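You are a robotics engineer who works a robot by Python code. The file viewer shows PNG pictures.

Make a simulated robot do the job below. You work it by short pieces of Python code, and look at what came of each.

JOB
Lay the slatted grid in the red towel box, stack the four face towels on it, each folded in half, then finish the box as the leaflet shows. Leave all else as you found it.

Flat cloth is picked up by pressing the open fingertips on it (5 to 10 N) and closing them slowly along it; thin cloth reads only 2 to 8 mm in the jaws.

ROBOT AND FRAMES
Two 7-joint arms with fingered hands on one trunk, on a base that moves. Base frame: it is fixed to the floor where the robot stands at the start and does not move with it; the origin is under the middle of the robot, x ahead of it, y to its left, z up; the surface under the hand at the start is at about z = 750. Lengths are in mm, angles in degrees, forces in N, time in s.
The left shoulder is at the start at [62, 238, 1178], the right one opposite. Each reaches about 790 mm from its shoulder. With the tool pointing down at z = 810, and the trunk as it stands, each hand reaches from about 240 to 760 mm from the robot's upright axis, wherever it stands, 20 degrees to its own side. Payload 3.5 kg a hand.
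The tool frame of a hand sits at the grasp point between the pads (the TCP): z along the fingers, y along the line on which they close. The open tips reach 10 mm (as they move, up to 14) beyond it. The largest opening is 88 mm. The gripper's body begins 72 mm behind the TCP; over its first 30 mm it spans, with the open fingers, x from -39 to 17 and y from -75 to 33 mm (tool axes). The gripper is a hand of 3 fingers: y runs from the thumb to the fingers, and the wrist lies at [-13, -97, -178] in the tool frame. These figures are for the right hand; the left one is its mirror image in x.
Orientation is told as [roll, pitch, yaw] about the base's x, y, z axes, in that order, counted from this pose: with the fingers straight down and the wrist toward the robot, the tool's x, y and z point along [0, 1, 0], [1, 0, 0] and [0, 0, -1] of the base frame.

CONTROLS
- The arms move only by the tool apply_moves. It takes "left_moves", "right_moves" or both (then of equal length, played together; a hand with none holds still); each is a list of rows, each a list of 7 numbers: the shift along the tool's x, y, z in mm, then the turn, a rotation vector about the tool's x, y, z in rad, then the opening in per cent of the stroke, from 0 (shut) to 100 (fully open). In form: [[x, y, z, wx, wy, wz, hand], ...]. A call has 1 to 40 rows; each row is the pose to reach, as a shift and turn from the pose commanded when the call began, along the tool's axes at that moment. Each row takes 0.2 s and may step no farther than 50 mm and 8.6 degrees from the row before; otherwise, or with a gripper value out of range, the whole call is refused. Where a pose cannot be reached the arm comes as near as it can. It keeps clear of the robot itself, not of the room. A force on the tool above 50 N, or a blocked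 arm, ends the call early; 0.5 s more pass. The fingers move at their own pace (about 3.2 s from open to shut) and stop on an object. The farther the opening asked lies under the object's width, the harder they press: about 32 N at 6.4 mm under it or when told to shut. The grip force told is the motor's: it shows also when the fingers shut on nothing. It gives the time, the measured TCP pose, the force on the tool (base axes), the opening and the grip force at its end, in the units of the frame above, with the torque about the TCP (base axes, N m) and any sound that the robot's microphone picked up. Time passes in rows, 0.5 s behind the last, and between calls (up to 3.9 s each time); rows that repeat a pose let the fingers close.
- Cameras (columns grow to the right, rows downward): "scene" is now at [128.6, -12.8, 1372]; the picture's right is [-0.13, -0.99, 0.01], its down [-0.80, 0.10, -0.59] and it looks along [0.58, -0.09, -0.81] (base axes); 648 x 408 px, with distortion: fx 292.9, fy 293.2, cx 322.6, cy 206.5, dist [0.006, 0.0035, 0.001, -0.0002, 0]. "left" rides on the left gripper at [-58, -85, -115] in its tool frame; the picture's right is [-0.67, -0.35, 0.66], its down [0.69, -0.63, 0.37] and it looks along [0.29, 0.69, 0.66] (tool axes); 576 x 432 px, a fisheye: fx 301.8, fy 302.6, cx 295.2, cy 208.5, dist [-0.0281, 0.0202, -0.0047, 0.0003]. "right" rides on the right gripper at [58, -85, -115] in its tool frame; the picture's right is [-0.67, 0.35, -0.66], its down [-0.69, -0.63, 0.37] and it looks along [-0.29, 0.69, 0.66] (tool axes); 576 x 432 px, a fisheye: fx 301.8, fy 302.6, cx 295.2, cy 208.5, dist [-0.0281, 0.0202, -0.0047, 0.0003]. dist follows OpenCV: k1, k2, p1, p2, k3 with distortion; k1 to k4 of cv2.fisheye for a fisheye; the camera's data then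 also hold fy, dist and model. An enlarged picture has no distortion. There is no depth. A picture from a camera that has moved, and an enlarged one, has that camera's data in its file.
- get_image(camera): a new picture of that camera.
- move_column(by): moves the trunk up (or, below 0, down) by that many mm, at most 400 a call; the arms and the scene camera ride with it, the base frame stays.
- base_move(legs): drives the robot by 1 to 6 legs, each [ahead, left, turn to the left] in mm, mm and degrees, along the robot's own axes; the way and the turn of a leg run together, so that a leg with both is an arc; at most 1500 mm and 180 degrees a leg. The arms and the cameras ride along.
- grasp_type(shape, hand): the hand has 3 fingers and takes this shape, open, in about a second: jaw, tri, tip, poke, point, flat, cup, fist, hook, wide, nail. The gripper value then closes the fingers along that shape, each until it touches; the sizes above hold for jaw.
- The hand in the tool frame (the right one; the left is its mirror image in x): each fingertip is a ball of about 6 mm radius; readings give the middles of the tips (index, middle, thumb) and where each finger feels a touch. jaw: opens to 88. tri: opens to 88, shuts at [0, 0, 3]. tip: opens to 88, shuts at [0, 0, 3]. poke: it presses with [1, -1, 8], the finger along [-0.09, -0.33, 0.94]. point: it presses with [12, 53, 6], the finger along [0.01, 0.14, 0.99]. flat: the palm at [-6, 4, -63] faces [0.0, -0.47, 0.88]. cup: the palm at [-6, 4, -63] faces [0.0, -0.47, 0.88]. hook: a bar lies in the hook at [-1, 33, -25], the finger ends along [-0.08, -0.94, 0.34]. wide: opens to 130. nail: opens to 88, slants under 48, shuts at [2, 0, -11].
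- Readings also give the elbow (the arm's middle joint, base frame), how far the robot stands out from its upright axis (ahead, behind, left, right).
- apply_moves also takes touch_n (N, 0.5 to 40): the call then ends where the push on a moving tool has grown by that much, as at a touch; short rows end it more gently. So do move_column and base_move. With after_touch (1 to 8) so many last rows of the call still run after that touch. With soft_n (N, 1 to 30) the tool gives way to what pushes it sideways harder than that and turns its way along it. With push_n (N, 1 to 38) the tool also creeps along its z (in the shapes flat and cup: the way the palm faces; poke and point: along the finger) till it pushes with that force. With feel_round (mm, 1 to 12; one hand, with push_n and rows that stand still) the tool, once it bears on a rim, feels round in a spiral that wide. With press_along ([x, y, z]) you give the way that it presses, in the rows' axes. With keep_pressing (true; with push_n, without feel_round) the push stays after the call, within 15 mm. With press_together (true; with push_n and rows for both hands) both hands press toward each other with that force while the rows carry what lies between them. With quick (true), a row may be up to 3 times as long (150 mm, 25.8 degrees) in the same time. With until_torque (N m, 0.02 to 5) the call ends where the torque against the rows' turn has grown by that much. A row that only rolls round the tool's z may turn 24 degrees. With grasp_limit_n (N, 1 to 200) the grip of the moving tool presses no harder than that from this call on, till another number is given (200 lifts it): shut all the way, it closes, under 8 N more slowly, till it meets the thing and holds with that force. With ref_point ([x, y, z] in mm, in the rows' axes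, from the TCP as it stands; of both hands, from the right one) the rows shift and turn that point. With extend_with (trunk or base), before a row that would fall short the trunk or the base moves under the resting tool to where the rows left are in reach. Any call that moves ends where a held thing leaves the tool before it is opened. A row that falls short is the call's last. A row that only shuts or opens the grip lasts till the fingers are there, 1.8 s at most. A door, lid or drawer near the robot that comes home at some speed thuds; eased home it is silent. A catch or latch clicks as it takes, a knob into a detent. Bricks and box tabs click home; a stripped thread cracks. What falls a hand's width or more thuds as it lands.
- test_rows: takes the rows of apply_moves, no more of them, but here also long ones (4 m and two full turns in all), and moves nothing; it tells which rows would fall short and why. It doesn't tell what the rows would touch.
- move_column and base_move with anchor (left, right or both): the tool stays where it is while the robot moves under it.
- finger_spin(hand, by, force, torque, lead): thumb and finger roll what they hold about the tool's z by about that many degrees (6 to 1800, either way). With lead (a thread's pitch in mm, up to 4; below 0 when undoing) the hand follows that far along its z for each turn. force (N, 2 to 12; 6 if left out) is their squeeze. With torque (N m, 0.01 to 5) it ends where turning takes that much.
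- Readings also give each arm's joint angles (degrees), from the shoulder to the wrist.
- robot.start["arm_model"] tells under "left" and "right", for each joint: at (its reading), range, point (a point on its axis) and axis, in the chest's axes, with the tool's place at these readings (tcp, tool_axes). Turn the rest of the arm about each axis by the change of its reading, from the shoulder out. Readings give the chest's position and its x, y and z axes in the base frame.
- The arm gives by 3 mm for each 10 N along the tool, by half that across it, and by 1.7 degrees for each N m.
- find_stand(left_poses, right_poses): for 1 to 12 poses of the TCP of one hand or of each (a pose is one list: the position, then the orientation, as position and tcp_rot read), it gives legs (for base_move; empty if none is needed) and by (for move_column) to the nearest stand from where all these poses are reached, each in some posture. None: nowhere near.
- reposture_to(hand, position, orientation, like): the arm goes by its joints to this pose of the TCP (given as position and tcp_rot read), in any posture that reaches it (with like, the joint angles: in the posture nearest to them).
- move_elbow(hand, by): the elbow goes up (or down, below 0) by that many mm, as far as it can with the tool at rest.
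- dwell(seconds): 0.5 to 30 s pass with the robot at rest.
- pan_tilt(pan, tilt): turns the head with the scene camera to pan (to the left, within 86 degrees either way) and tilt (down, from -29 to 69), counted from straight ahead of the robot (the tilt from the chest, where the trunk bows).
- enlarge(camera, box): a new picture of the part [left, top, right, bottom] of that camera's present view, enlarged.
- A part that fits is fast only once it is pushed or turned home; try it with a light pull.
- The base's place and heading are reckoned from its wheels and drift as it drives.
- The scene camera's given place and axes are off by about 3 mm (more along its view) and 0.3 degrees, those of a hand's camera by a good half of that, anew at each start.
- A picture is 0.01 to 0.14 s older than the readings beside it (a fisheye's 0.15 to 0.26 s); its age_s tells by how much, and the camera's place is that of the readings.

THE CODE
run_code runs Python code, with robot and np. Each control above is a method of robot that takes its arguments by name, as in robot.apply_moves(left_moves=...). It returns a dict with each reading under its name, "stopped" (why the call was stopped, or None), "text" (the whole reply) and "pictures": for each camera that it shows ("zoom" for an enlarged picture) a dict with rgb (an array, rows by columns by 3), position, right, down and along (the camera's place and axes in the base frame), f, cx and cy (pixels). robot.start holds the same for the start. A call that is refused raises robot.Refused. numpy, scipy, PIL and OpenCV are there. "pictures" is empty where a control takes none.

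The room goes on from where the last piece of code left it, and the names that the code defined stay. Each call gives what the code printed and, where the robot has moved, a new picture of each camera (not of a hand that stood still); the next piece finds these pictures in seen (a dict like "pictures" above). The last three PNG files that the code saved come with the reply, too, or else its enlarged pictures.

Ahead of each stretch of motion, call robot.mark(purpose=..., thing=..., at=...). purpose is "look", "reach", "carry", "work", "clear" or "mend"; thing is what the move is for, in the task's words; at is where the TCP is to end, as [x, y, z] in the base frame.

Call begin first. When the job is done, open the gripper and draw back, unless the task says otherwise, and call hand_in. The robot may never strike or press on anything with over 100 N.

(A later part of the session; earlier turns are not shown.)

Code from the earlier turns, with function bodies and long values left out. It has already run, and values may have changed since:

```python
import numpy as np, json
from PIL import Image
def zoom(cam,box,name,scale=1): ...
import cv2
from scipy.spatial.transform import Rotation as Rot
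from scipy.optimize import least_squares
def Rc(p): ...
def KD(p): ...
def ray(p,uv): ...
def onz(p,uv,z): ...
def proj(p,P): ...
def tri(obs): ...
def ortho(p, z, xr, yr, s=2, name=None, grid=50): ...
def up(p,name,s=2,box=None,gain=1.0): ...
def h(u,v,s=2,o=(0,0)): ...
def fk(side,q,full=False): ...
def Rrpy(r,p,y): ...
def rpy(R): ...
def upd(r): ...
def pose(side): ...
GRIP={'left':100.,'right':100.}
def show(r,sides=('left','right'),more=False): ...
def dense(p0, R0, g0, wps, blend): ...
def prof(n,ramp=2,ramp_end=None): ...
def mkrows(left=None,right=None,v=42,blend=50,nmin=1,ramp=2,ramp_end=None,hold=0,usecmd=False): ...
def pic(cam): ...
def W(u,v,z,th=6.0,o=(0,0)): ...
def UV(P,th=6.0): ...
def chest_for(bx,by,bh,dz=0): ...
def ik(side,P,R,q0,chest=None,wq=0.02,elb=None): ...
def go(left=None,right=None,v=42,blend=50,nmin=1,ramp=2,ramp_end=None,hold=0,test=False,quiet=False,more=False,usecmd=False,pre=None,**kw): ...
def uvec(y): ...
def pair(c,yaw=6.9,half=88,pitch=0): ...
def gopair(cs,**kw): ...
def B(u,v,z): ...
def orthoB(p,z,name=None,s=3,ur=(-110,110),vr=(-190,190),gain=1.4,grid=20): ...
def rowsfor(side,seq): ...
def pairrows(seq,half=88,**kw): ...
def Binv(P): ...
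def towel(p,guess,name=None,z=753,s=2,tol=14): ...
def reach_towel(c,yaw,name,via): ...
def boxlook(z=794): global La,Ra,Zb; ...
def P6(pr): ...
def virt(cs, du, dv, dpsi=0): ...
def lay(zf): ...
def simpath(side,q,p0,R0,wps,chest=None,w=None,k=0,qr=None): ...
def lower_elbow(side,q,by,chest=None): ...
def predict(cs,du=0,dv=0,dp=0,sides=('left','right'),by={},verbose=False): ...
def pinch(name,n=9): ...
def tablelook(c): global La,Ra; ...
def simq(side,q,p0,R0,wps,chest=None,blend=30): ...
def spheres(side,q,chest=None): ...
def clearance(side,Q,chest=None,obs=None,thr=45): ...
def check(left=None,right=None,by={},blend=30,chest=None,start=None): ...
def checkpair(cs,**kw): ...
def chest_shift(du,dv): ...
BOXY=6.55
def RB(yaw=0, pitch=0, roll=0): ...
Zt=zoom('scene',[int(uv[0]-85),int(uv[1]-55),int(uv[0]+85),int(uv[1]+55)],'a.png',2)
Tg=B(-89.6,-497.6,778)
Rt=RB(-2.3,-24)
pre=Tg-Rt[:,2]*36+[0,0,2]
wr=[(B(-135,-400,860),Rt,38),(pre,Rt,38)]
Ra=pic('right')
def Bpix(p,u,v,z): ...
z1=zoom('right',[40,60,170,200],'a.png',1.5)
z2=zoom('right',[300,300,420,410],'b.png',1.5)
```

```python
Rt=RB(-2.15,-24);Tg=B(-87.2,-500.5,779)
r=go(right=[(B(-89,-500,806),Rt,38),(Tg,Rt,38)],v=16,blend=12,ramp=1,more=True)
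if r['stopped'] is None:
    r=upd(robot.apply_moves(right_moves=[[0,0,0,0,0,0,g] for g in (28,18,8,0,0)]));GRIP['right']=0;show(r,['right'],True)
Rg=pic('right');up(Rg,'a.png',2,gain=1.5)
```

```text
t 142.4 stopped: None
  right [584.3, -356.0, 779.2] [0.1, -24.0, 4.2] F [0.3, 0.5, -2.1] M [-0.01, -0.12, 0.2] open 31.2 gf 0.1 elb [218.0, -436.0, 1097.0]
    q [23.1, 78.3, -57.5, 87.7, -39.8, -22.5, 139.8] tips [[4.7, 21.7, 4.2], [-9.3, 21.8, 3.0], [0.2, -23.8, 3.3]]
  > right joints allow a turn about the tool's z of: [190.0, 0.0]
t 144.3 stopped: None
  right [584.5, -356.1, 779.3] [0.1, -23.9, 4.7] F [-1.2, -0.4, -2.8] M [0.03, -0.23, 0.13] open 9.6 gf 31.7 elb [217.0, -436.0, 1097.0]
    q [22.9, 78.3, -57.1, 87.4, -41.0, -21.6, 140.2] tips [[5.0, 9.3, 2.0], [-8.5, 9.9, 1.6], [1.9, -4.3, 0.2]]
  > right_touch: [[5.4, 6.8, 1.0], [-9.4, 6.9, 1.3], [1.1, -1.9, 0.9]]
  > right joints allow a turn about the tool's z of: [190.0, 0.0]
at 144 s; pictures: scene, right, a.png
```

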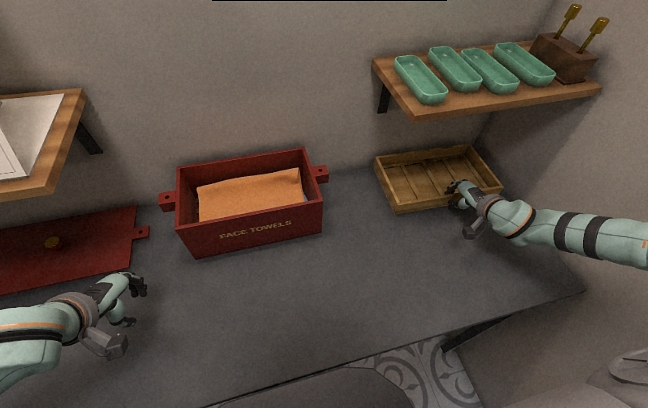

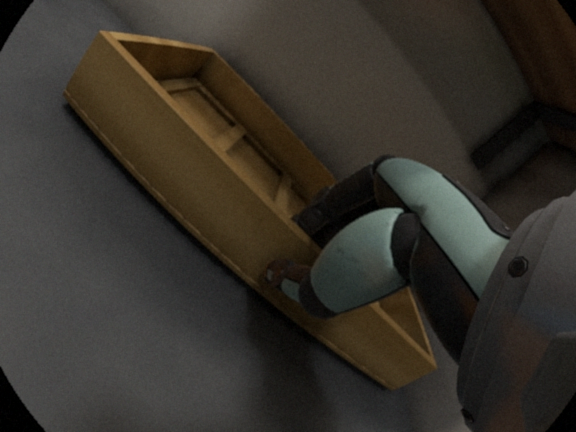

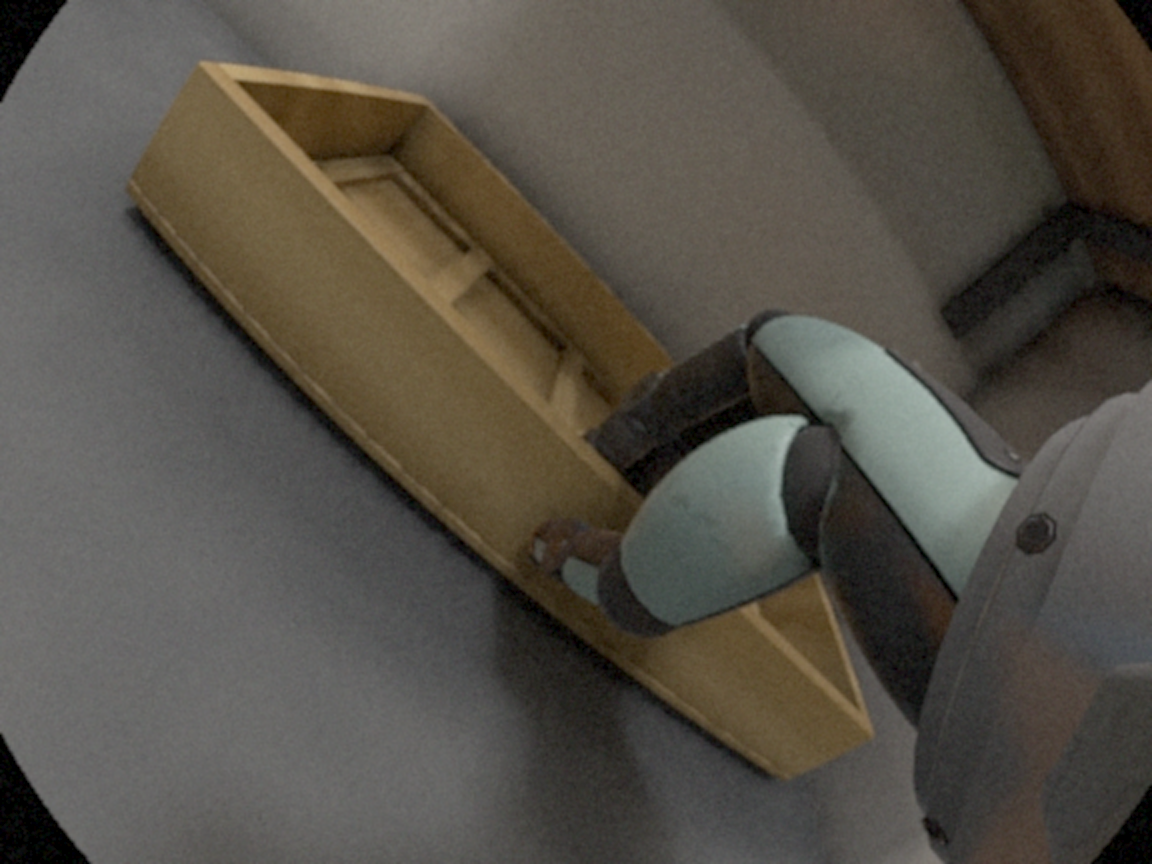

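```python
robot.mark(purpose='carry',thing='wooden tray',at=list(B(-87,0,901)))
p,R=pose('right')
r=go(right=[(p+[-3,0,26],)],v=8,ramp=1,hold=2,more=True)
Rh=pic('right');up(Rh,'a.png',2,gain=1.5)
Image.fromarray(cv2.resize(cv2.addWeighted(Rg['rgb'],0.5,Rh['rgb'],0.5,0),None,fx=2,fy=2)).point(lambda x:255*(x/255)**0.65).save('b.png')
```

```text
t 145.8 stopped: None
  right [581.8, -357.0, 804.6] [0.0, -23.7, 4.6] F [0.2, 1.1, -6.2] M [-0.31, 0.03, -0.1] open 8.8 gf 31.8 elb [219.0, -442.0, 1126.0]
    q [26.6, 84.0, -61.7, 92.8, -35.8, -23.8, 140.4] tips [[3.8, 10.1, 3.2], [-9.2, 11.1, 3.0], [0.4, -5.5, -0.3]]
  > right_touch: [[4.0, 7.3, 0.7], [-9.4, 8.2, 1.7], [0.0, -3.0, 1.1]]
  > right joints allow a turn about the tool's z of: [200.0, -10.0]
at 146 s; pictures: scene, right, a.png, b.png
```

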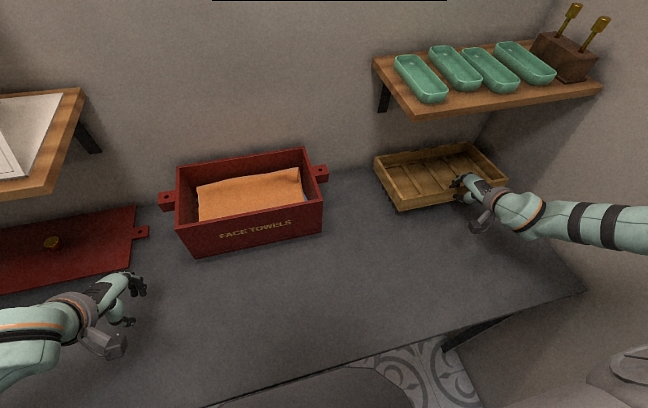

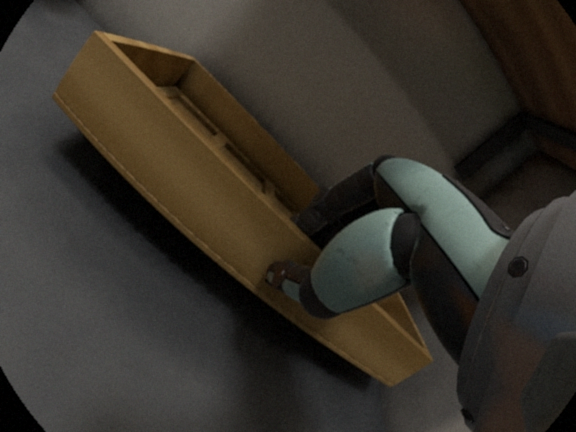

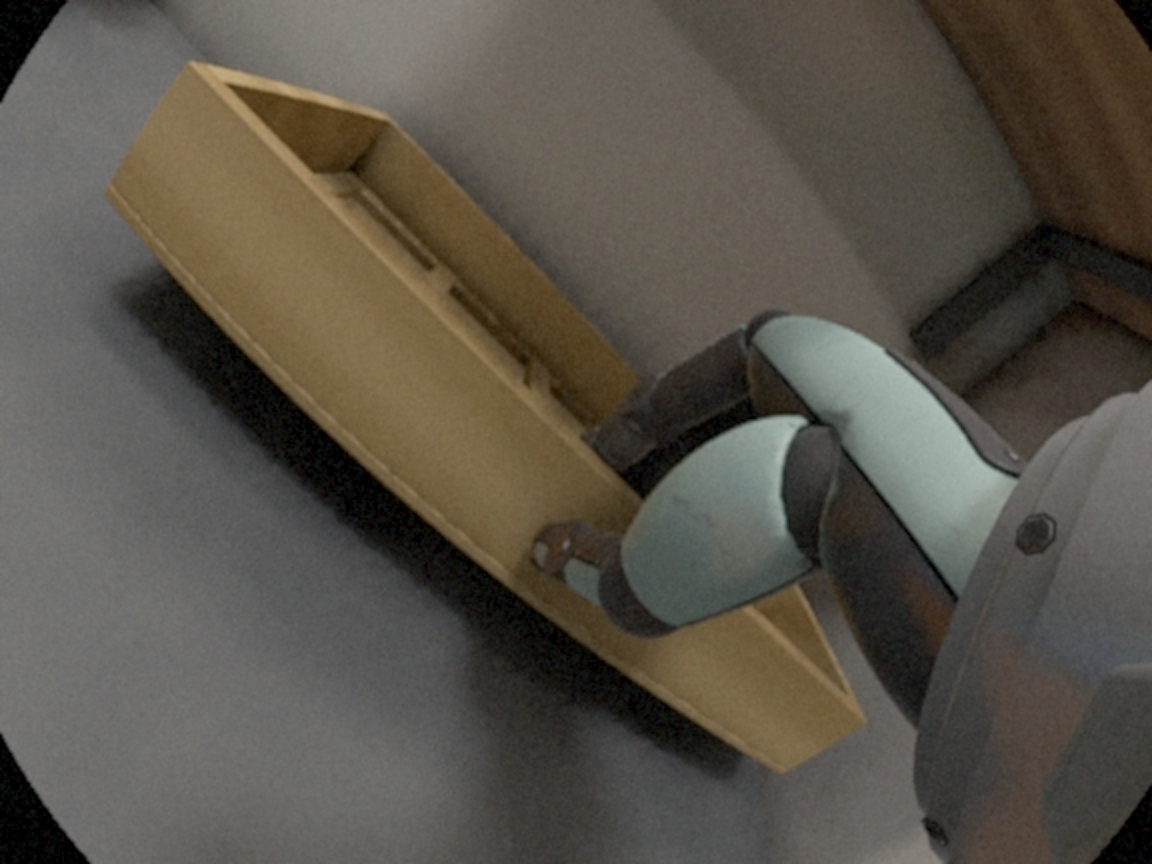

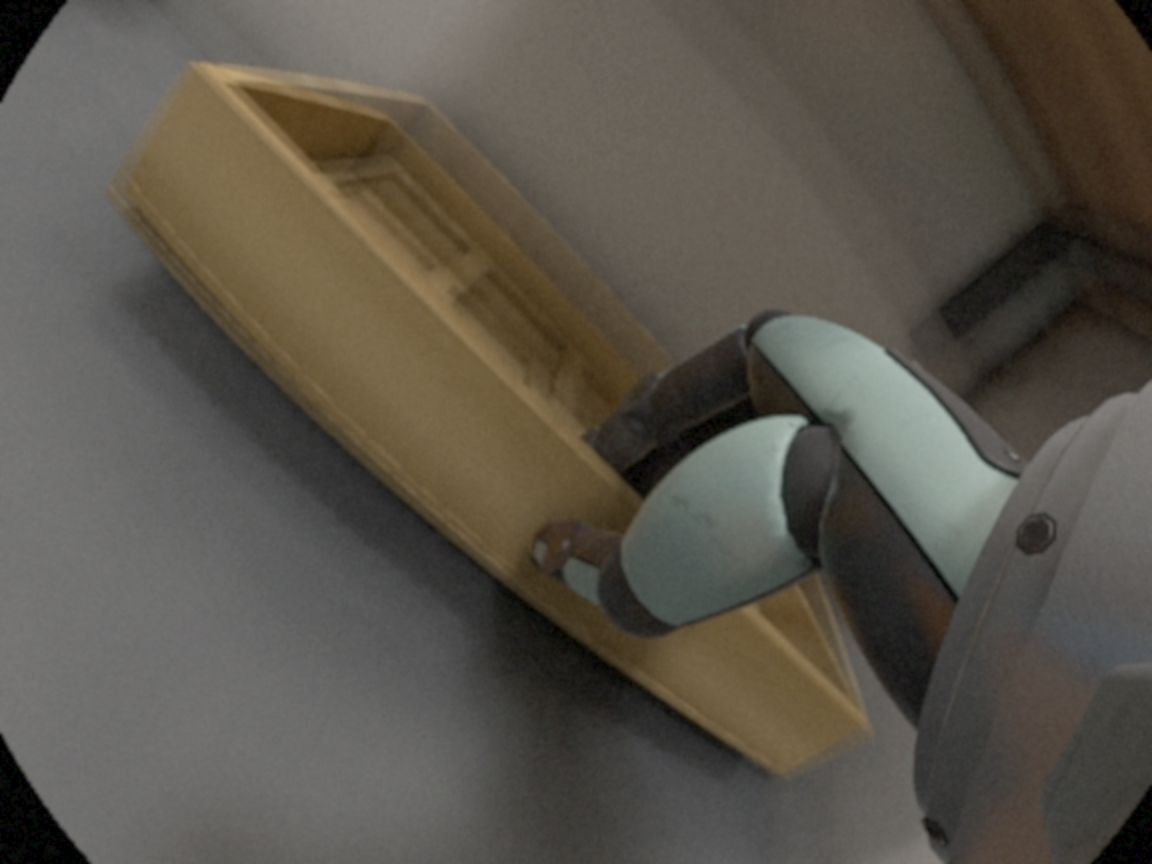

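```python
TM={'NLt':(-88,150,41),'NLb':(-88,150,0),'FLt':(88,150,41),'NRt':(-88,-150,41),'NRb':(-88,-150,0),'FRt':(88,-150,41),'FLb':(88,150,0),'FRb':(88,-150,0)}
def Bmat(): a,l=uvec(BOXY);return np.array([a,l,[0,0,1]]).T
def fitpose(obs,model,x0):
    def f(x):
        R=Bmat()@Rot.from_euler('xyz',x[3:],degrees=True).as_matrix();c=B(*x[:3]);e=[]
        for p,nm,uv in obs:
            P=c+R@np.array(model[nm],float);d=ray(p,uv);v=P-p['position'];e+=list(v-d*(v@d))
        return np.array(e)
    s=least_squares(f,x0);print('pose u,v,z, about u,v,z',s.x,'rms mm',np.sqrt(2*s.cost/len(obs)).round(2));return s.x
xg=fitpose([(Rg,k,h(*v)) for k,v in dict(NLt=(202,62),NLb=(128,189),FLt=(426,98),NRt=(874,733),NRb=(783,780)).items()],TM,[0,-500,756,0,0,0])
xh=fitpose([(Rh,k,h(*v)) for k,v in dict(NLt=(191,61),NLb=(107,191),FLt=(387,116),NRt=(866,719),NRb=(781,774)).items()],TM,[0,-500,756,0,0,0])
R=Rot.from_euler('xyz',xh[3:],degrees=True).as_matrix()
print([xh[:3]+R@np.array(c) for c in ((79,141,-6),(79,-141,-6),(-79,141,-6),(-79,-141,-6))])
```

```text
pose u,v,z, about u,v,z [   1.8 -504.6  756.7   -0.2   -0.4   -2.6] rms mm 0.43
pose u,v,z, about u,v,z [  -4.5 -501.5  771.8   -0.1    6.3   -0.4] rms mm 0.31
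[array([  74.3, -361.1,  757. ]), array([  72.5, -643.1,  757.5]), array([ -82.7, -360. ,  774.2]), array([ -84.6, -642. ,  774.7])]
at 146 s; pictures: none, as the robot has not moved
```

```python
def objT(x): return B(*x[:3]),Bmat()@Rot.from_euler('xyz',x[3:],degrees=True).as_matrix()
def handfor(side,xnow,xwant):
    p,R=pose(side);c,Ro=objT(xnow);c2,R2=objT(xwant);D=R2@Ro.T
    return c2+D@(p-c),D@R
wr=[handfor('right',xh,x) for x in([-14,-490,830,0,1,0],[-16,-410,905,0,0,0],[-10,-150,908,0,0,0],[0,0,905,0,0,0],[0,0,895,0,0,0])]
print([(Binv(w[0]),rpy(w[1])) for w in wr])
check(right=wr);go(right=wr,v=30,test=True)
r=go(right=wr,v=30,ramp=3,blend=[40,50,40,8],more=True,hold=1)
Rh=pic('right');up(Rh,'a.png',2,gain=1.5)
C=pic('scene');uv=proj(C,B(0,0,890));Zb=zoom('scene',[int(uv[0]-105),int(uv[1]-65),int(uv[0]+105),int(uv[1]+65)],'b.png',2);up(Zb,'b.png',2,gain=1.4)
zl=zoom('left',[170,0,370,140],'c.png',2);up(zl,'c.png',1.5,gain=1.6)
```

```text
[(array([-102.8, -490.2,  854.7]), array([  0.3, -29. ,   4.9])), (array([-105.2, -410.2,  928.2]), array([  0.3, -30. ,   4.8])), (array([ -99.2, -150.2,  931.2]), array([  0.3, -30. ,   4.8])), (array([-89.2,  -0.2, 928.2]), array([  0.3, -30. ,   4.8])), (array([-89.2,  -0.2, 918.2]), array([  0.3, -30. ,   4.8]))]
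right n 59 q end [  54.2   20.5  -66.   109.2   23.7 -115.8  118.8] limit margin 11.0 j 4 {'Rshelf': (44, 'knuckle', 27)}
21 rows: every row is in reach
right fingertips at the last pose, as now bent (base frame): [[536.0, 147.0, 920.0], [538.0, 134.0, 920.0], [522.0, 142.0, 915.0]]
t 151.3 stopped: None
  right [526.3, 141.9, 917.4] [0.3, -29.9, 5.0] F [-0.5, 1.4, -5.5] M [-0.06, 0.0, -0.01] open 9.0 gf 31.9 elb [355.0, -172.0, 983.0]
    q [53.4, 20.1, -65.3, 109.6, 22.8, -115.9, 117.8] tips [[4.9, 8.8, 2.2], [-9.5, 8.5, 2.7], [1.0, -5.7, 0.6]]
  > right_touch: [[5.5, 7.2, 0.6], [-9.7, 7.1, 0.6], [0.6, -3.6, 2.4]]
  > right joints allow a turn about the tool's z of: [50.0, -120.0]
at 151 s; pictures: scene, right, a.png, b.png, c.png
```

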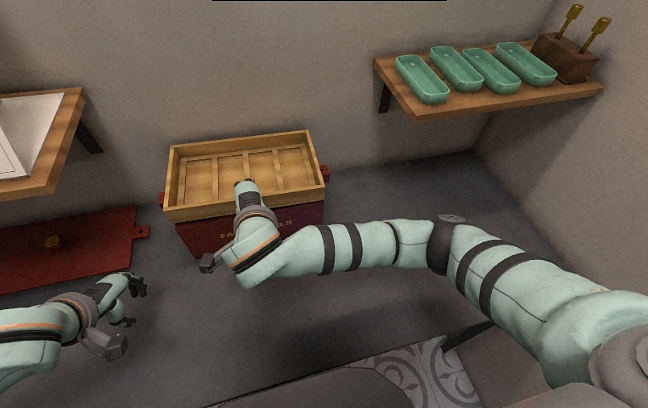

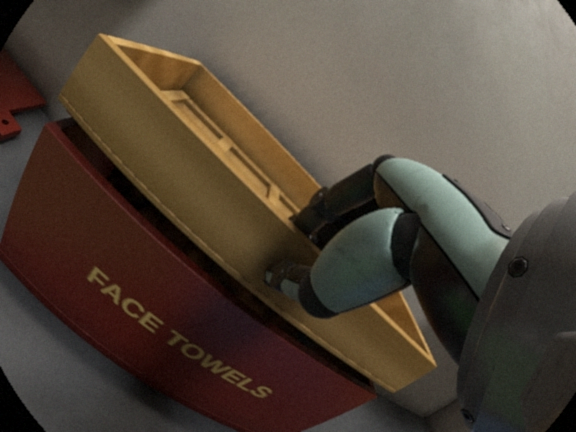

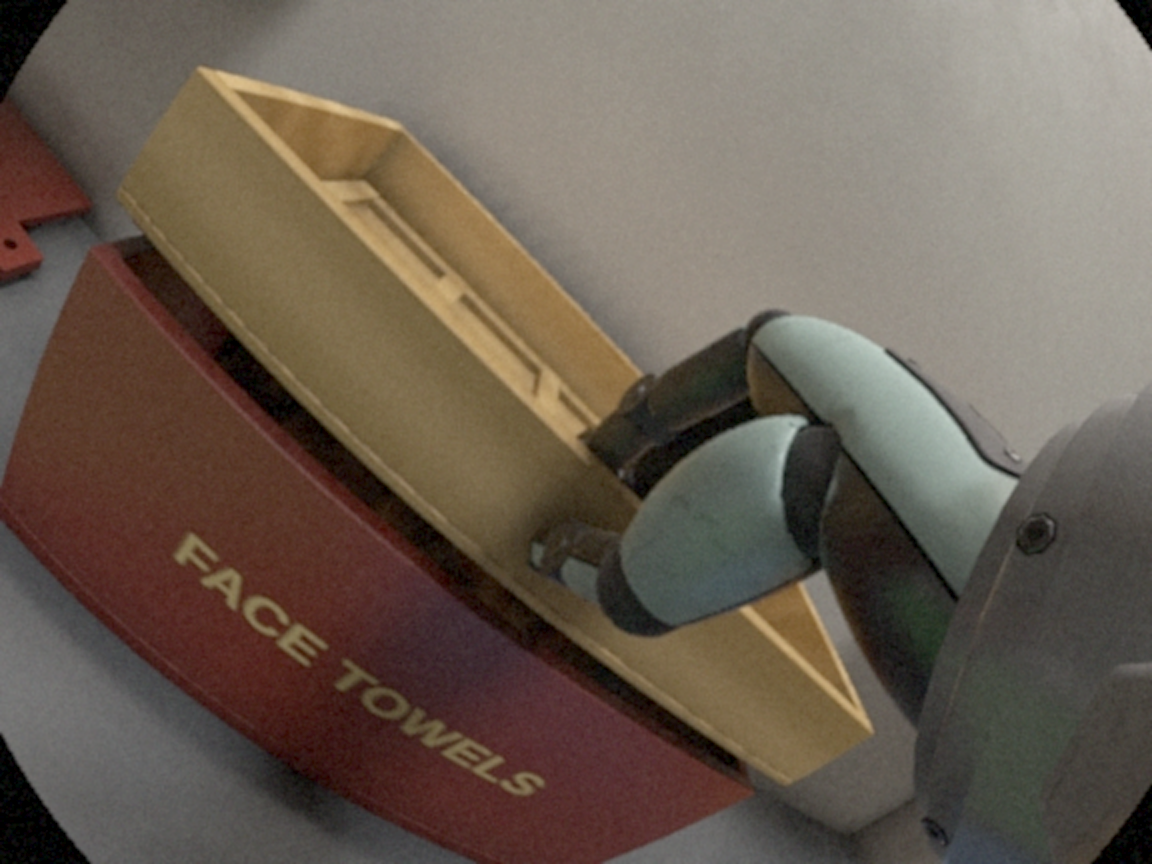

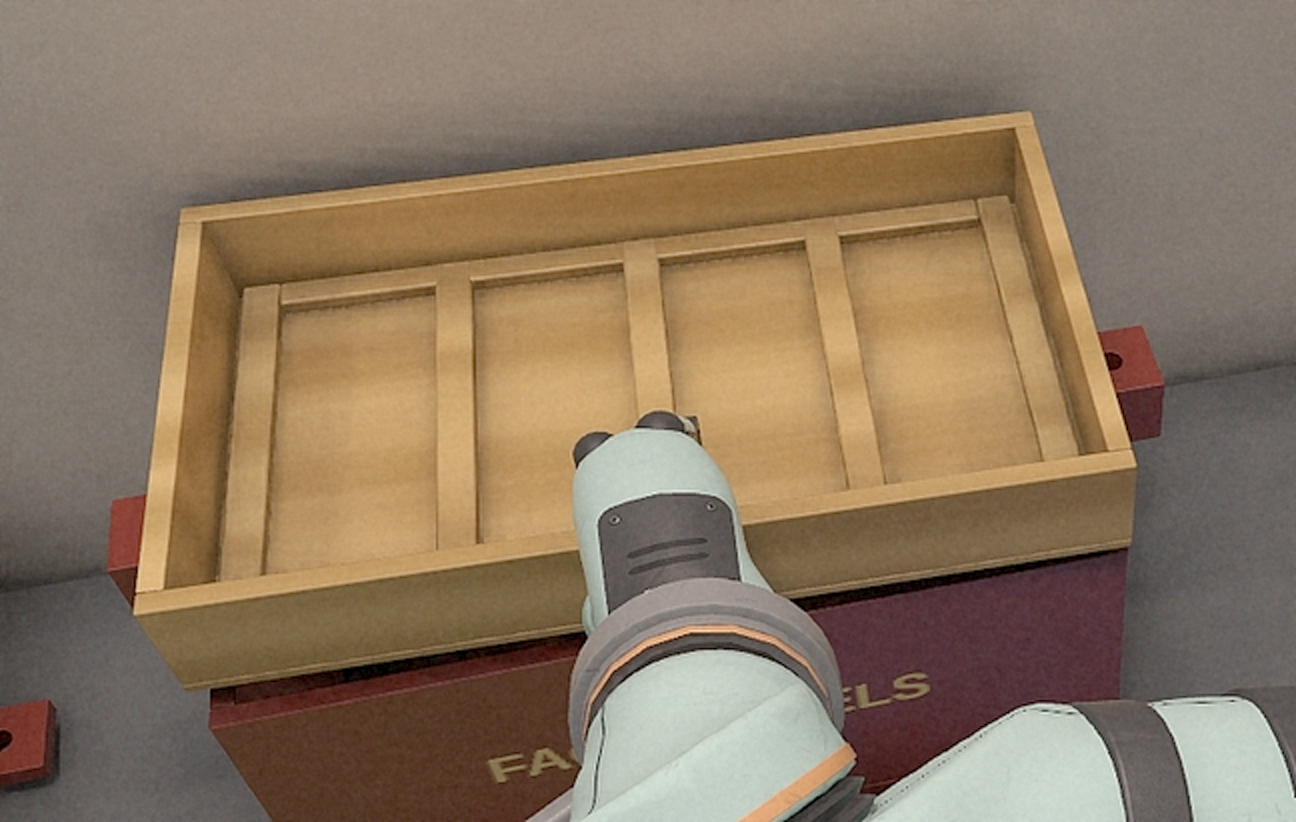

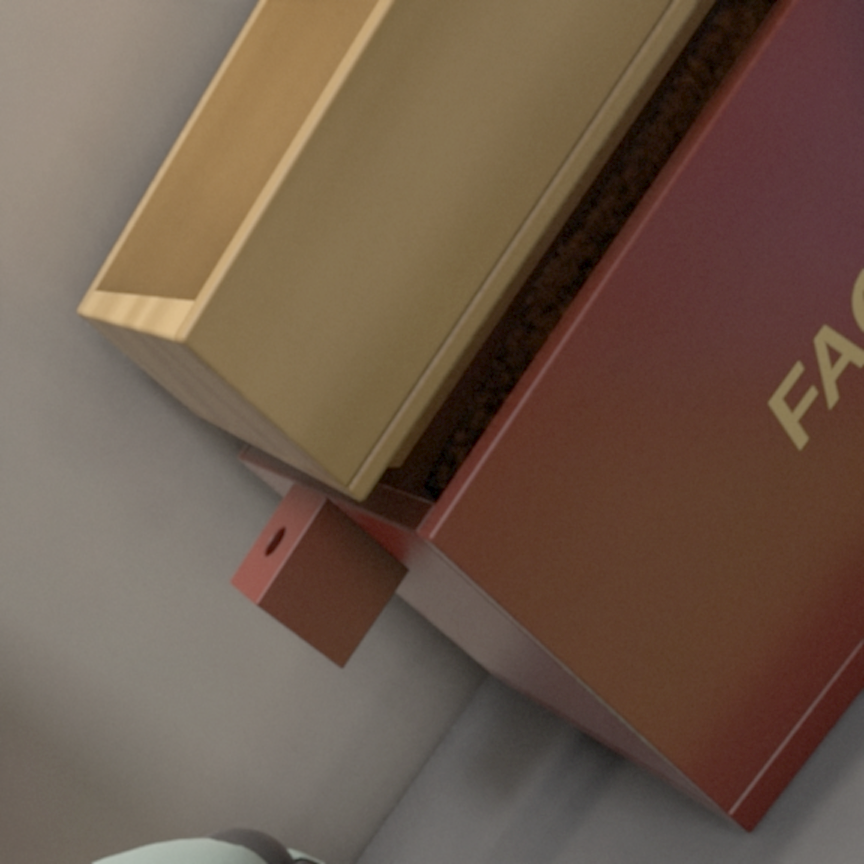

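```python
BM={'NLt':(-88,150,0),'NRt':(-88,-150,0),'FLt':(88,150,0),'FRt':(88,-150,0),'NLb':(-88,150,-128),'NRb':(-88,-150,-128),'HL':(0,167.5,0),'HR':(0,-167.5,0)}
def jointfit(groups,model,x0,boxz=878.,free=None,verbose=True):
    # groups: [(sig_t,sig_r,[(pic,'T' or 'B',name,uv)])]
    def f(x,parts=False):
        R=Bmat()@Rot.from_euler('xyz',x[3:6],degrees=True).as_matrix();c=B(*x[:3])
        Rb=Bmat()@Rot.from_euler('z',x[9],degrees=True).as_matrix();cb=B(*x[6:9]);e=[];res=[]
        for i,(st,sr,obs) in enumerate(groups):
            dt=x[10+6*i:13+6*i];dr=x[13+6*i:16+6*i];Rd=Rot.from_rotvec(np.radians(dr)).as_matrix()
            for p,o,nm,uv in obs:
                P=c+R@np.array(model[nm],float) if o=='T' else cb+Rb@np.array(BM[nm],float)
                d=Rd@ray(p,uv);v=P-p['position']-dt;r=v-d*(v@d);e+=list(r/0.5);res.append((o,nm,round(float(np.linalg.norm(r)),1)))
            e+=list(dt/st)+list(dr/sr)
        e.append((x[8]-boxz)/1.0)
        return res if parts else np.array(e)
    s=least_squares(f,np.r_[x0,0,0,boxz,0,np.zeros(6*len(groups))]);x=s.x
    if verbose: print('thing',x[:6].round(2).tolist(),'box',x[6:10].round(2).tolist(),'\ncams',x[10:].reshape(-1,6).round(2).tolist(),'\n',f(x,True))
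    return x
def ob(p,o,s,**k): return [(p,o,n,h(*v,s)) for n,v in k.items()]
gR=(1.5,0.2,ob(Rh,'T',2,NLt=(198,67),NLb=(117,196),FLt=(399,122),NRt=(874,733),NRb=(789,785))+ob(Rh,'B',2,NLt=(92,249),NRt=(754,795)))
gS=(3,0.3,ob(Zb,'T',2,NLt=(133,613),NRt=(1137,467),FLt=(180,208),FRt=(1031,111),NLb=(185,689),NRb=(1133,545))+ob(Zb,'B',2,NLt=(208,727),HR=(1113,361)))
gL=(1.5,0.2,ob(zl,'T',1.5,NLt=(184,342),NLb=(360,501),FLt=(77,313))+ob(zl,'B',1.5,NLt=(428,540),NLb=(751,832),FLt=(240,457),HL=(275,541)))
x=jointfit([gR,gS,gL],TM,[0,0,895,0,0,0])
orthoB(Zb,x[2]+8.5,'a.png',gain=1.1)
```

```text
thing [-2.29, -0.92, 893.77, -0.09, -0.47, -1.93] box [-0.52, -0.66, 877.89, 0.16] 
cams [[-0.77, 2.25, -0.4, 0.09, 0.21, -0.1], [2.92, 1.77, -1.96, -0.42, -0.0, 0.45], [0.04, -2.7, 1.14, 0.1, -0.2, -0.18]] 
 [('T', 'NLt', 0.1), ('T', 'NLb', 0.3), ('T', 'FLt', 0.9), ('T', 'NRt', 0.6), ('T', 'NRb', 1.0), ('B', 'NLt', 0.9), ('B', 'NRt', 1.4), ('T', 'NLt', 0.4), ('T', 'NRt', 0.7), ('T', 'FLt', 0.5), ('T', 'FRt', 0.6), ('T', 'NLb', 0.6), ('T', 'NRb', 0.9), ('B', 'NLt', 1.2), ('B', 'HR', 1.8), ('T', 'NLt', 0.5), ('T', 'NLb', 0.3), ('T', 'FLt', 1.0), ('B', 'NLt', 0.4), ('B', 'NLb', 0.3), ('B', 'FLt', 0.9), ('B', 'HL', 0.8)]
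at 151 s; pictures: a.png
```

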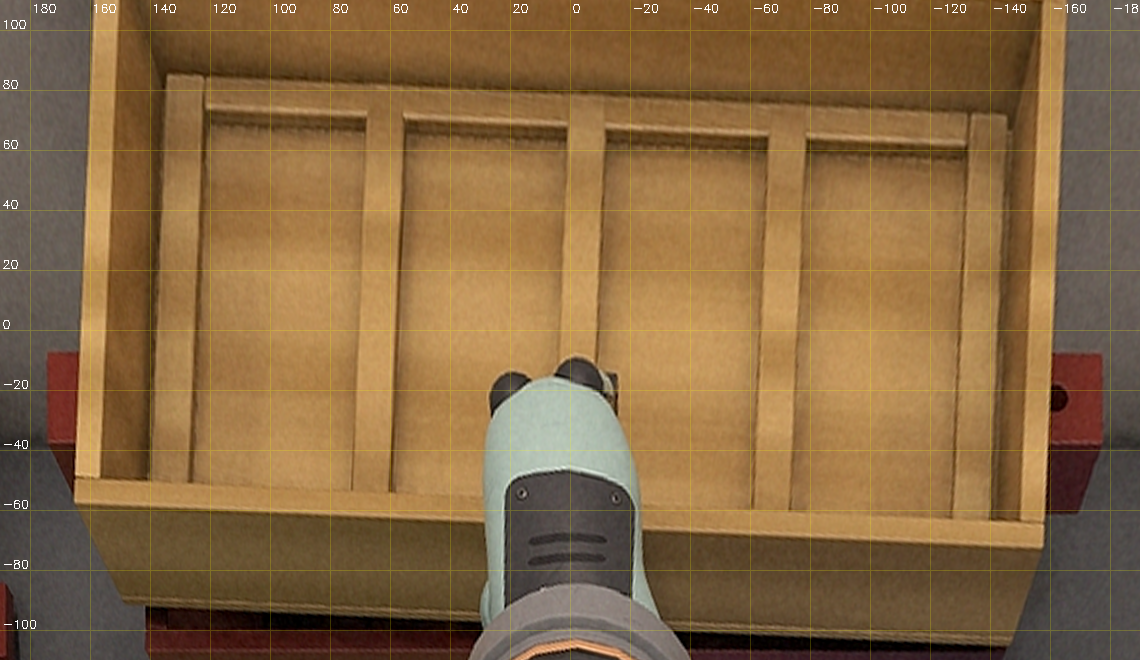

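```python
xn=x[:6].copy();bx=x[6:10].copy()
w1=handfor('right',xn,[bx[0],bx[1],888,0,-0.3,bx[3]]);w2=handfor('right',xn,[bx[0],bx[1],876.5,0,-0.3,bx[3]])
print(Binv(w2[0]))
r=go(right=[w1,w2],v=4,blend=2,ramp=1,touch_n=6,more=True);print(Binv(pose('right')[0]))
Rh=pic('right');up(Rh,'a.png',2,gain=1.5)
C=pic('scene');uv=proj(C,B(0,0,890));Zb=zoom('scene',[int(uv[0]-105),int(uv[1]-65),int(uv[0]+105),int(uv[1]+65)],'b.png',2);up(Zb,'b.png',2,gain=1.4)
zl=zoom('left',[170,0,370,140],'c.png',2);up(zl,'c.png',1.5,gain=1.6)
```

```text
[-87.   -2.1 900.4]
t 153.4 stopped: stopped in row 7 (right hand): the force on the tool changed by as much as was asked; the commanded pose now lies on the row's line, as far along as the tool got
  right [527.7, 140.3, 905.0] [0.1, -30.0, 6.9] F [-0.1, 2.3, -3.7] M [-0.24, 0.22, 0.11] open 8.6 gf 32.0 elb [356.0, -181.0, 985.0]
    q [53.4, 21.9, -67.3, 109.2, 20.9, -111.4, 117.2] tips [[4.9, 8.8, 2.2], [-12.0, 9.8, 2.1], [0.3, -6.0, 1.3]]
  > right_touch: [[6.0, 6.7, 1.2], [-11.7, 6.2, -0.2], [0.1, -4.6, 2.5]]
  > right joints allow a turn about the tool's z of: [50.0, -160.0]
  > stopped in row 7 (right hand): the force on the tool changed by as much as was asked; the commanded pose now lies on the row's line, as far along as the tool got
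[-87.7  -0.9 905. ]
at 153 s; pictures: scene, right, a.png, b.png, c.png
```

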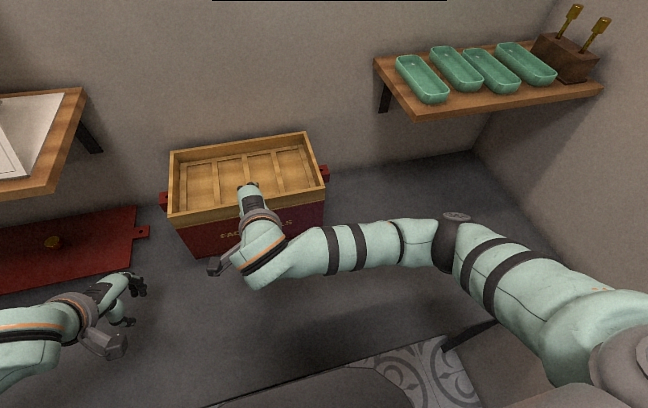

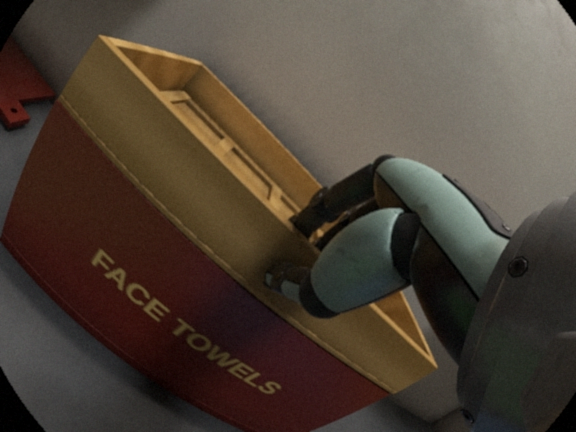

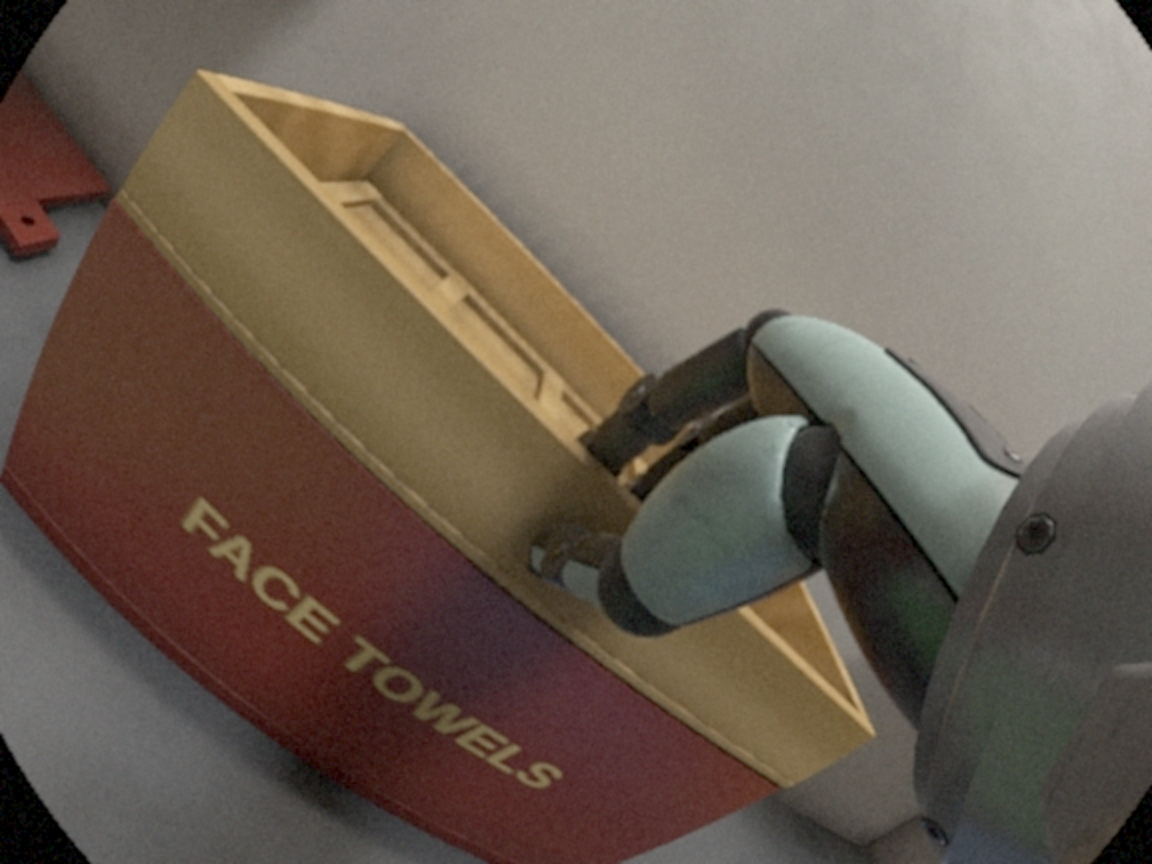

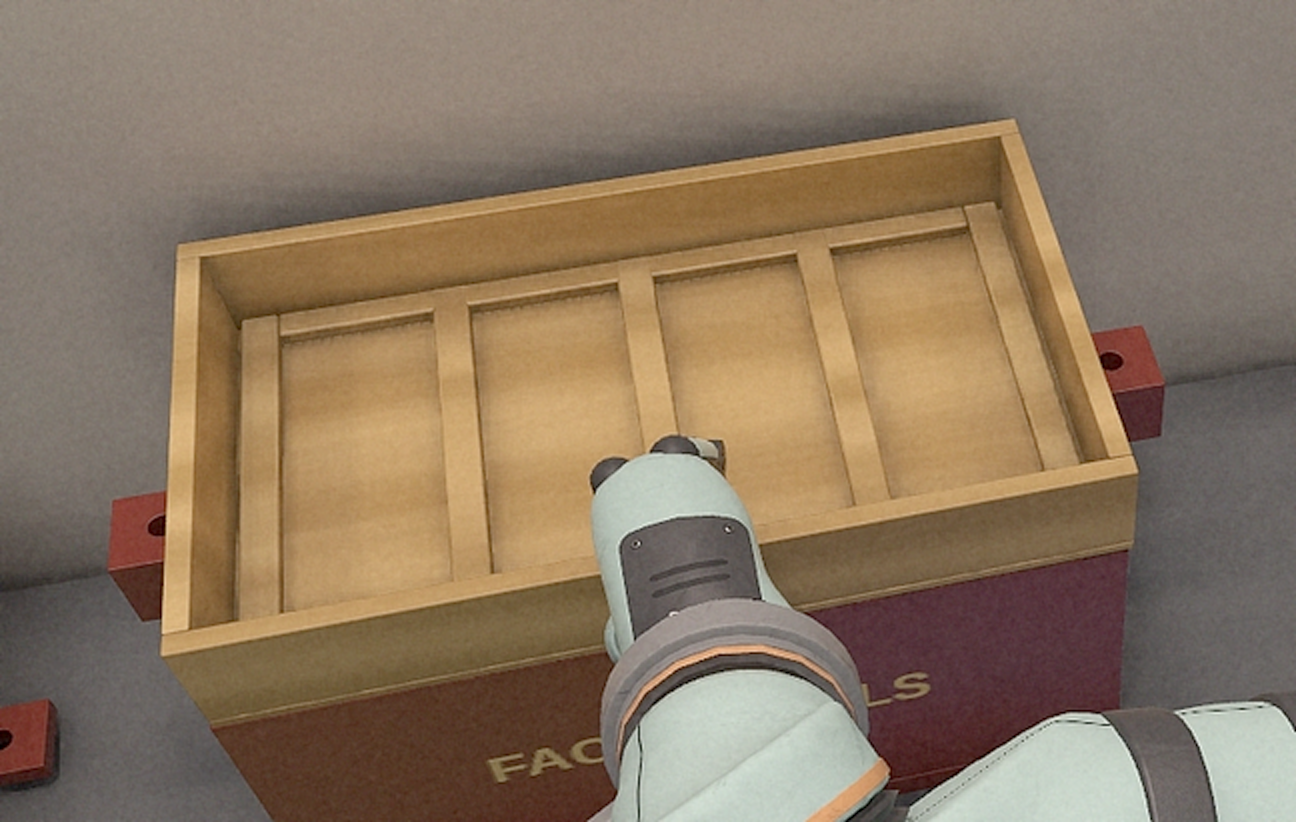

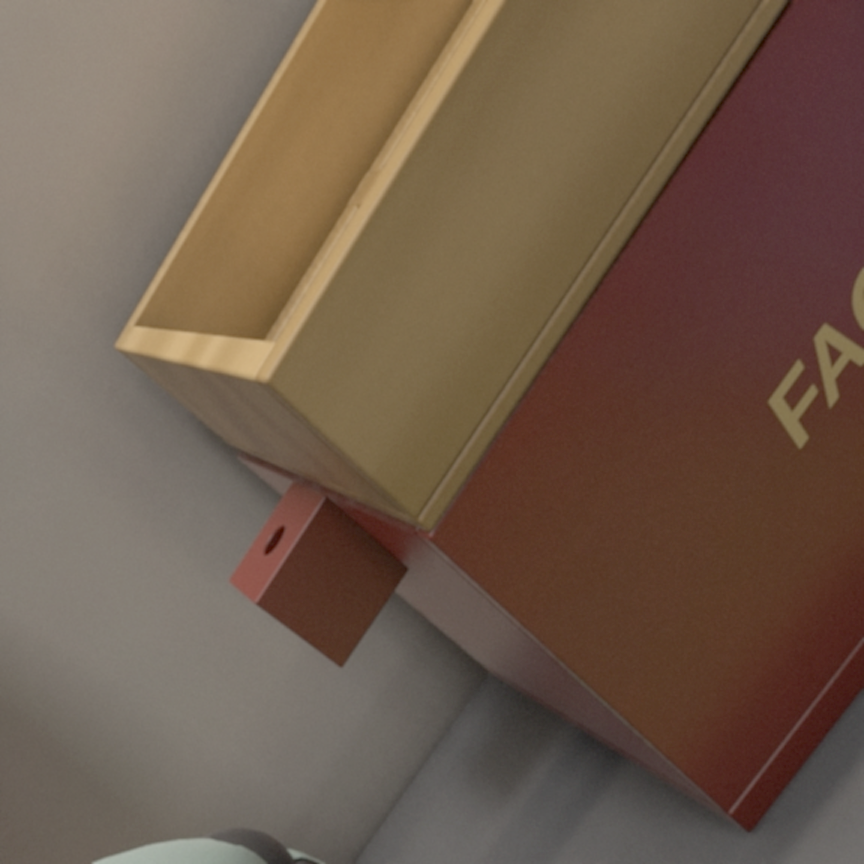

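```python
zr=zoom('right',[350,340,450,420],'a.png',1.5);up(zr,'a.png',1.5,gain=1.6)
uv=proj(C,B(-88,-150,890));zs1=zoom('scene',[int(uv[0]-30),int(uv[1]-45),int(uv[0]+30),int(uv[1]+15)],'b.png',1.5);up(zs1,'b.png',1.5,gain=1.5)
zr2=zoom('right',[20,20,130,130],'c.png',1.5);up(zr2,'c.png',1.5,gain=1.6)
gR=(1.5,0.2,ob(Rh,'T',2,NLt=(198,69),NLb=(116,197),FLt=(401,123),NRt=(876,735),NRb=(790,787)))
gS=(3,0.3,ob(Zb,'T',2,NLt=(161,656),NRt=(1138,472),FLt=(177,243),FRt=(1017,119),NLb=(213,729),NRb=(1133,547))+ob(Zb,'B',2,NLt=(208,727),HR=(1111,361)))
gL=(1.5,0.2,ob(zl,'T',1.5,NLt=(270,383),NLb=(428,530),FLt=(115,347))+ob(zl,'B',1.5,NLt=(427,538),NLb=(750,831),FLt=(238,456),HL=(274,540)))
x=jointfit([gR,gS,gL],TM,[0,0,881,0,0,0])
```

```text
thing [-1.07, -1.09, 882.02, -0.51, -1.28, -0.07] box [-0.29, 0.51, 878.43, 0.08] 
cams [[-1.05, 1.05, -1.45, 0.06, -0.02, 0.04], [4.21, 1.79, -1.18, -0.18, 0.17, 0.1], [-0.01, -1.5, 0.77, 0.04, -0.25, -0.14]] 
 [('T', 'NLt', 0.4), ('T', 'NLb', 0.1), ('T', 'FLt', 0.2), ('T', 'NRt', 0.4), ('T', 'NRb', 0.5), ('T', 'NLt', 0.2), ('T', 'NRt', 0.0), ('T', 'FLt', 0.8), ('T', 'FRt', 0.4), ('T', 'NLb', 0.7), ('T', 'NRb', 0.1), ('B', 'NLt', 0.1), ('B', 'HR', 0.2), ('T', 'NLt', 0.5), ('T', 'NLb', 0.7), ('T', 'FLt', 0.4), ('B', 'NLt', 0.2), ('B', 'NLb', 0.4), ('B', 'FLt', 0.2), ('B', 'HL', 0.5)]
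at 153 s; pictures: a.png, b.png, c.png
```

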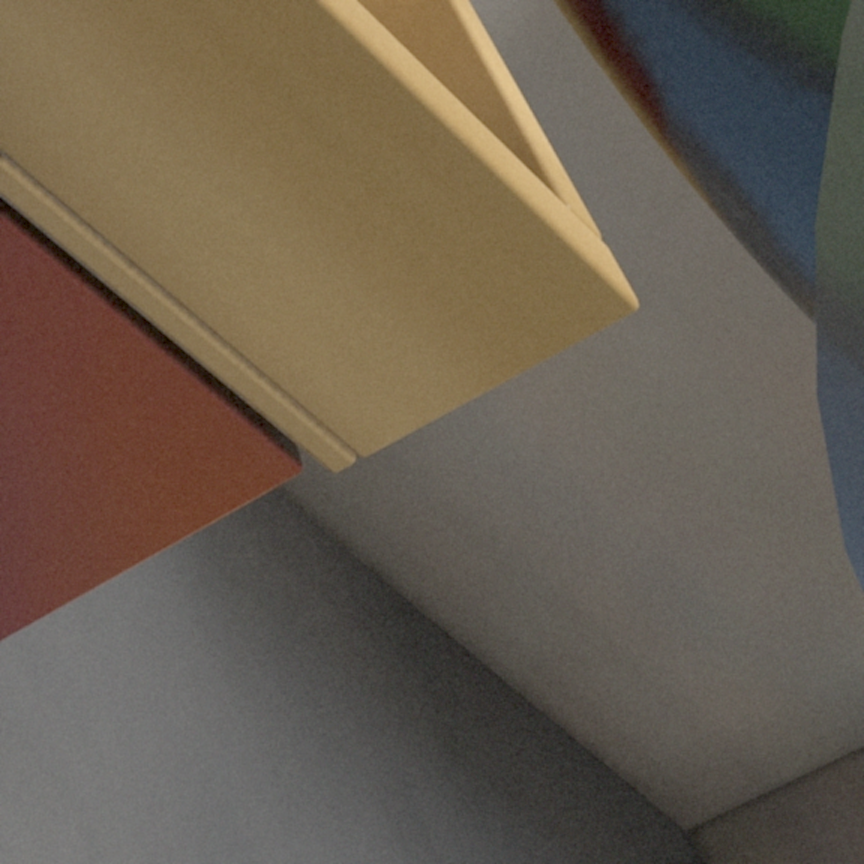

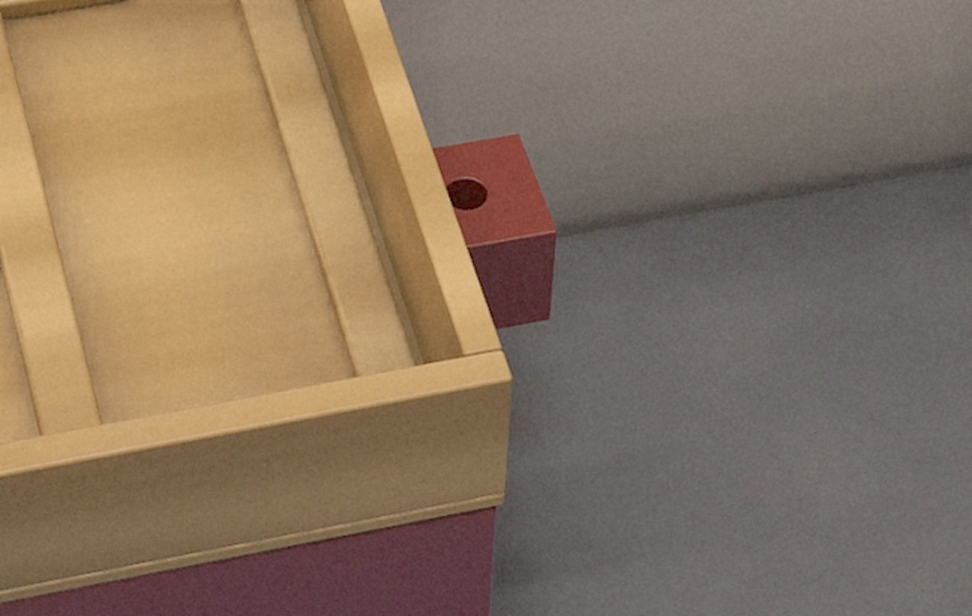

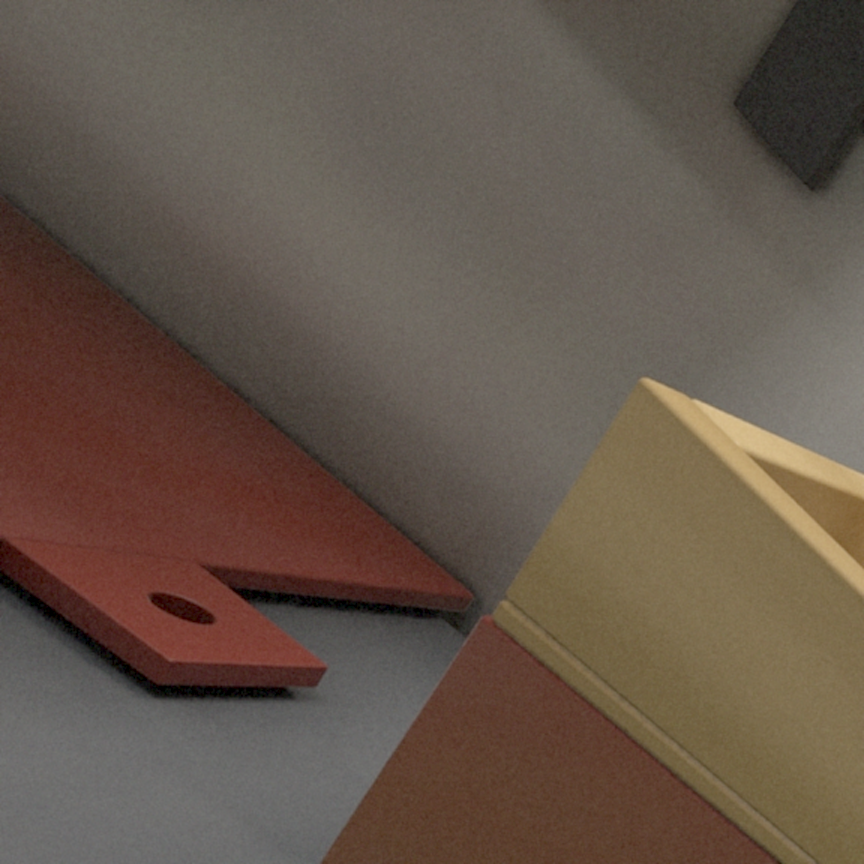

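```python
p,R=pose('right');a,l=uvec(BOXY)
R2=Rot.from_rotvec(l*np.radians(0.8)).as_matrix()@R
r=go(right=[(p+2.2*l+0.3*a+[0,0,0.3],R),(p+2.0*l+0.4*a-[0,0,4],R2)],v=1.6,blend=0.3,ramp=0,touch_n=7,more=True);print(Binv(pose('right')[0]))
Rh=pic('right');C=pic('scene')
zr=zoom('right',[350,340,450,420],'a.png',1.5);up(zr,'a.png',1,gain=1.6)
zl=zoom('left',[170,0,370,140],'c.png',2);up(zl,'c.png',1.5,gain=1.6)
uv=proj(C,B(0,0,890));Zb=zoom('scene',[int(uv[0]-105),int(uv[1]-65),int(uv[0]+105),int(uv[1]+65)],'b.png',2);up(Zb,'b.png',2,gain=1.4)
```

```text
t 155.1 stopped: stopped in row 5 (right hand): the force on the tool changed by as much as was asked; the commanded pose now lies on the row's line, as far along as the tool got
  right [528.3, 141.6, 903.5] [0.1, -29.5, 6.9] F [1.0, -1.4, -2.3] M [0.04, 0.21, 0.28] open 9.6 gf 32.4 elb [356.0, -179.0, 984.0]
    q [53.4, 21.4, -67.0, 108.5, 21.2, -111.2, 116.7] tips [[4.9, 8.8, 2.2], [-8.9, 10.8, 2.9], [0.3, -6.0, 1.3]]
  > right_touch: [[4.3, 7.0, 1.0], [-9.3, 7.5, 0.2], [-0.5, -3.1, 1.9]]
  > right joints allow a turn about the tool's z of: [50.0, -160.0]
  > stopped in row 5 (right hand): the force on the tool changed by as much as was asked; the commanded pose now lies on the row's line, as far along as the tool got
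[-86.9   0.3 903.5]
at 155 s; pictures: scene, a.png, c.png, b.png
```

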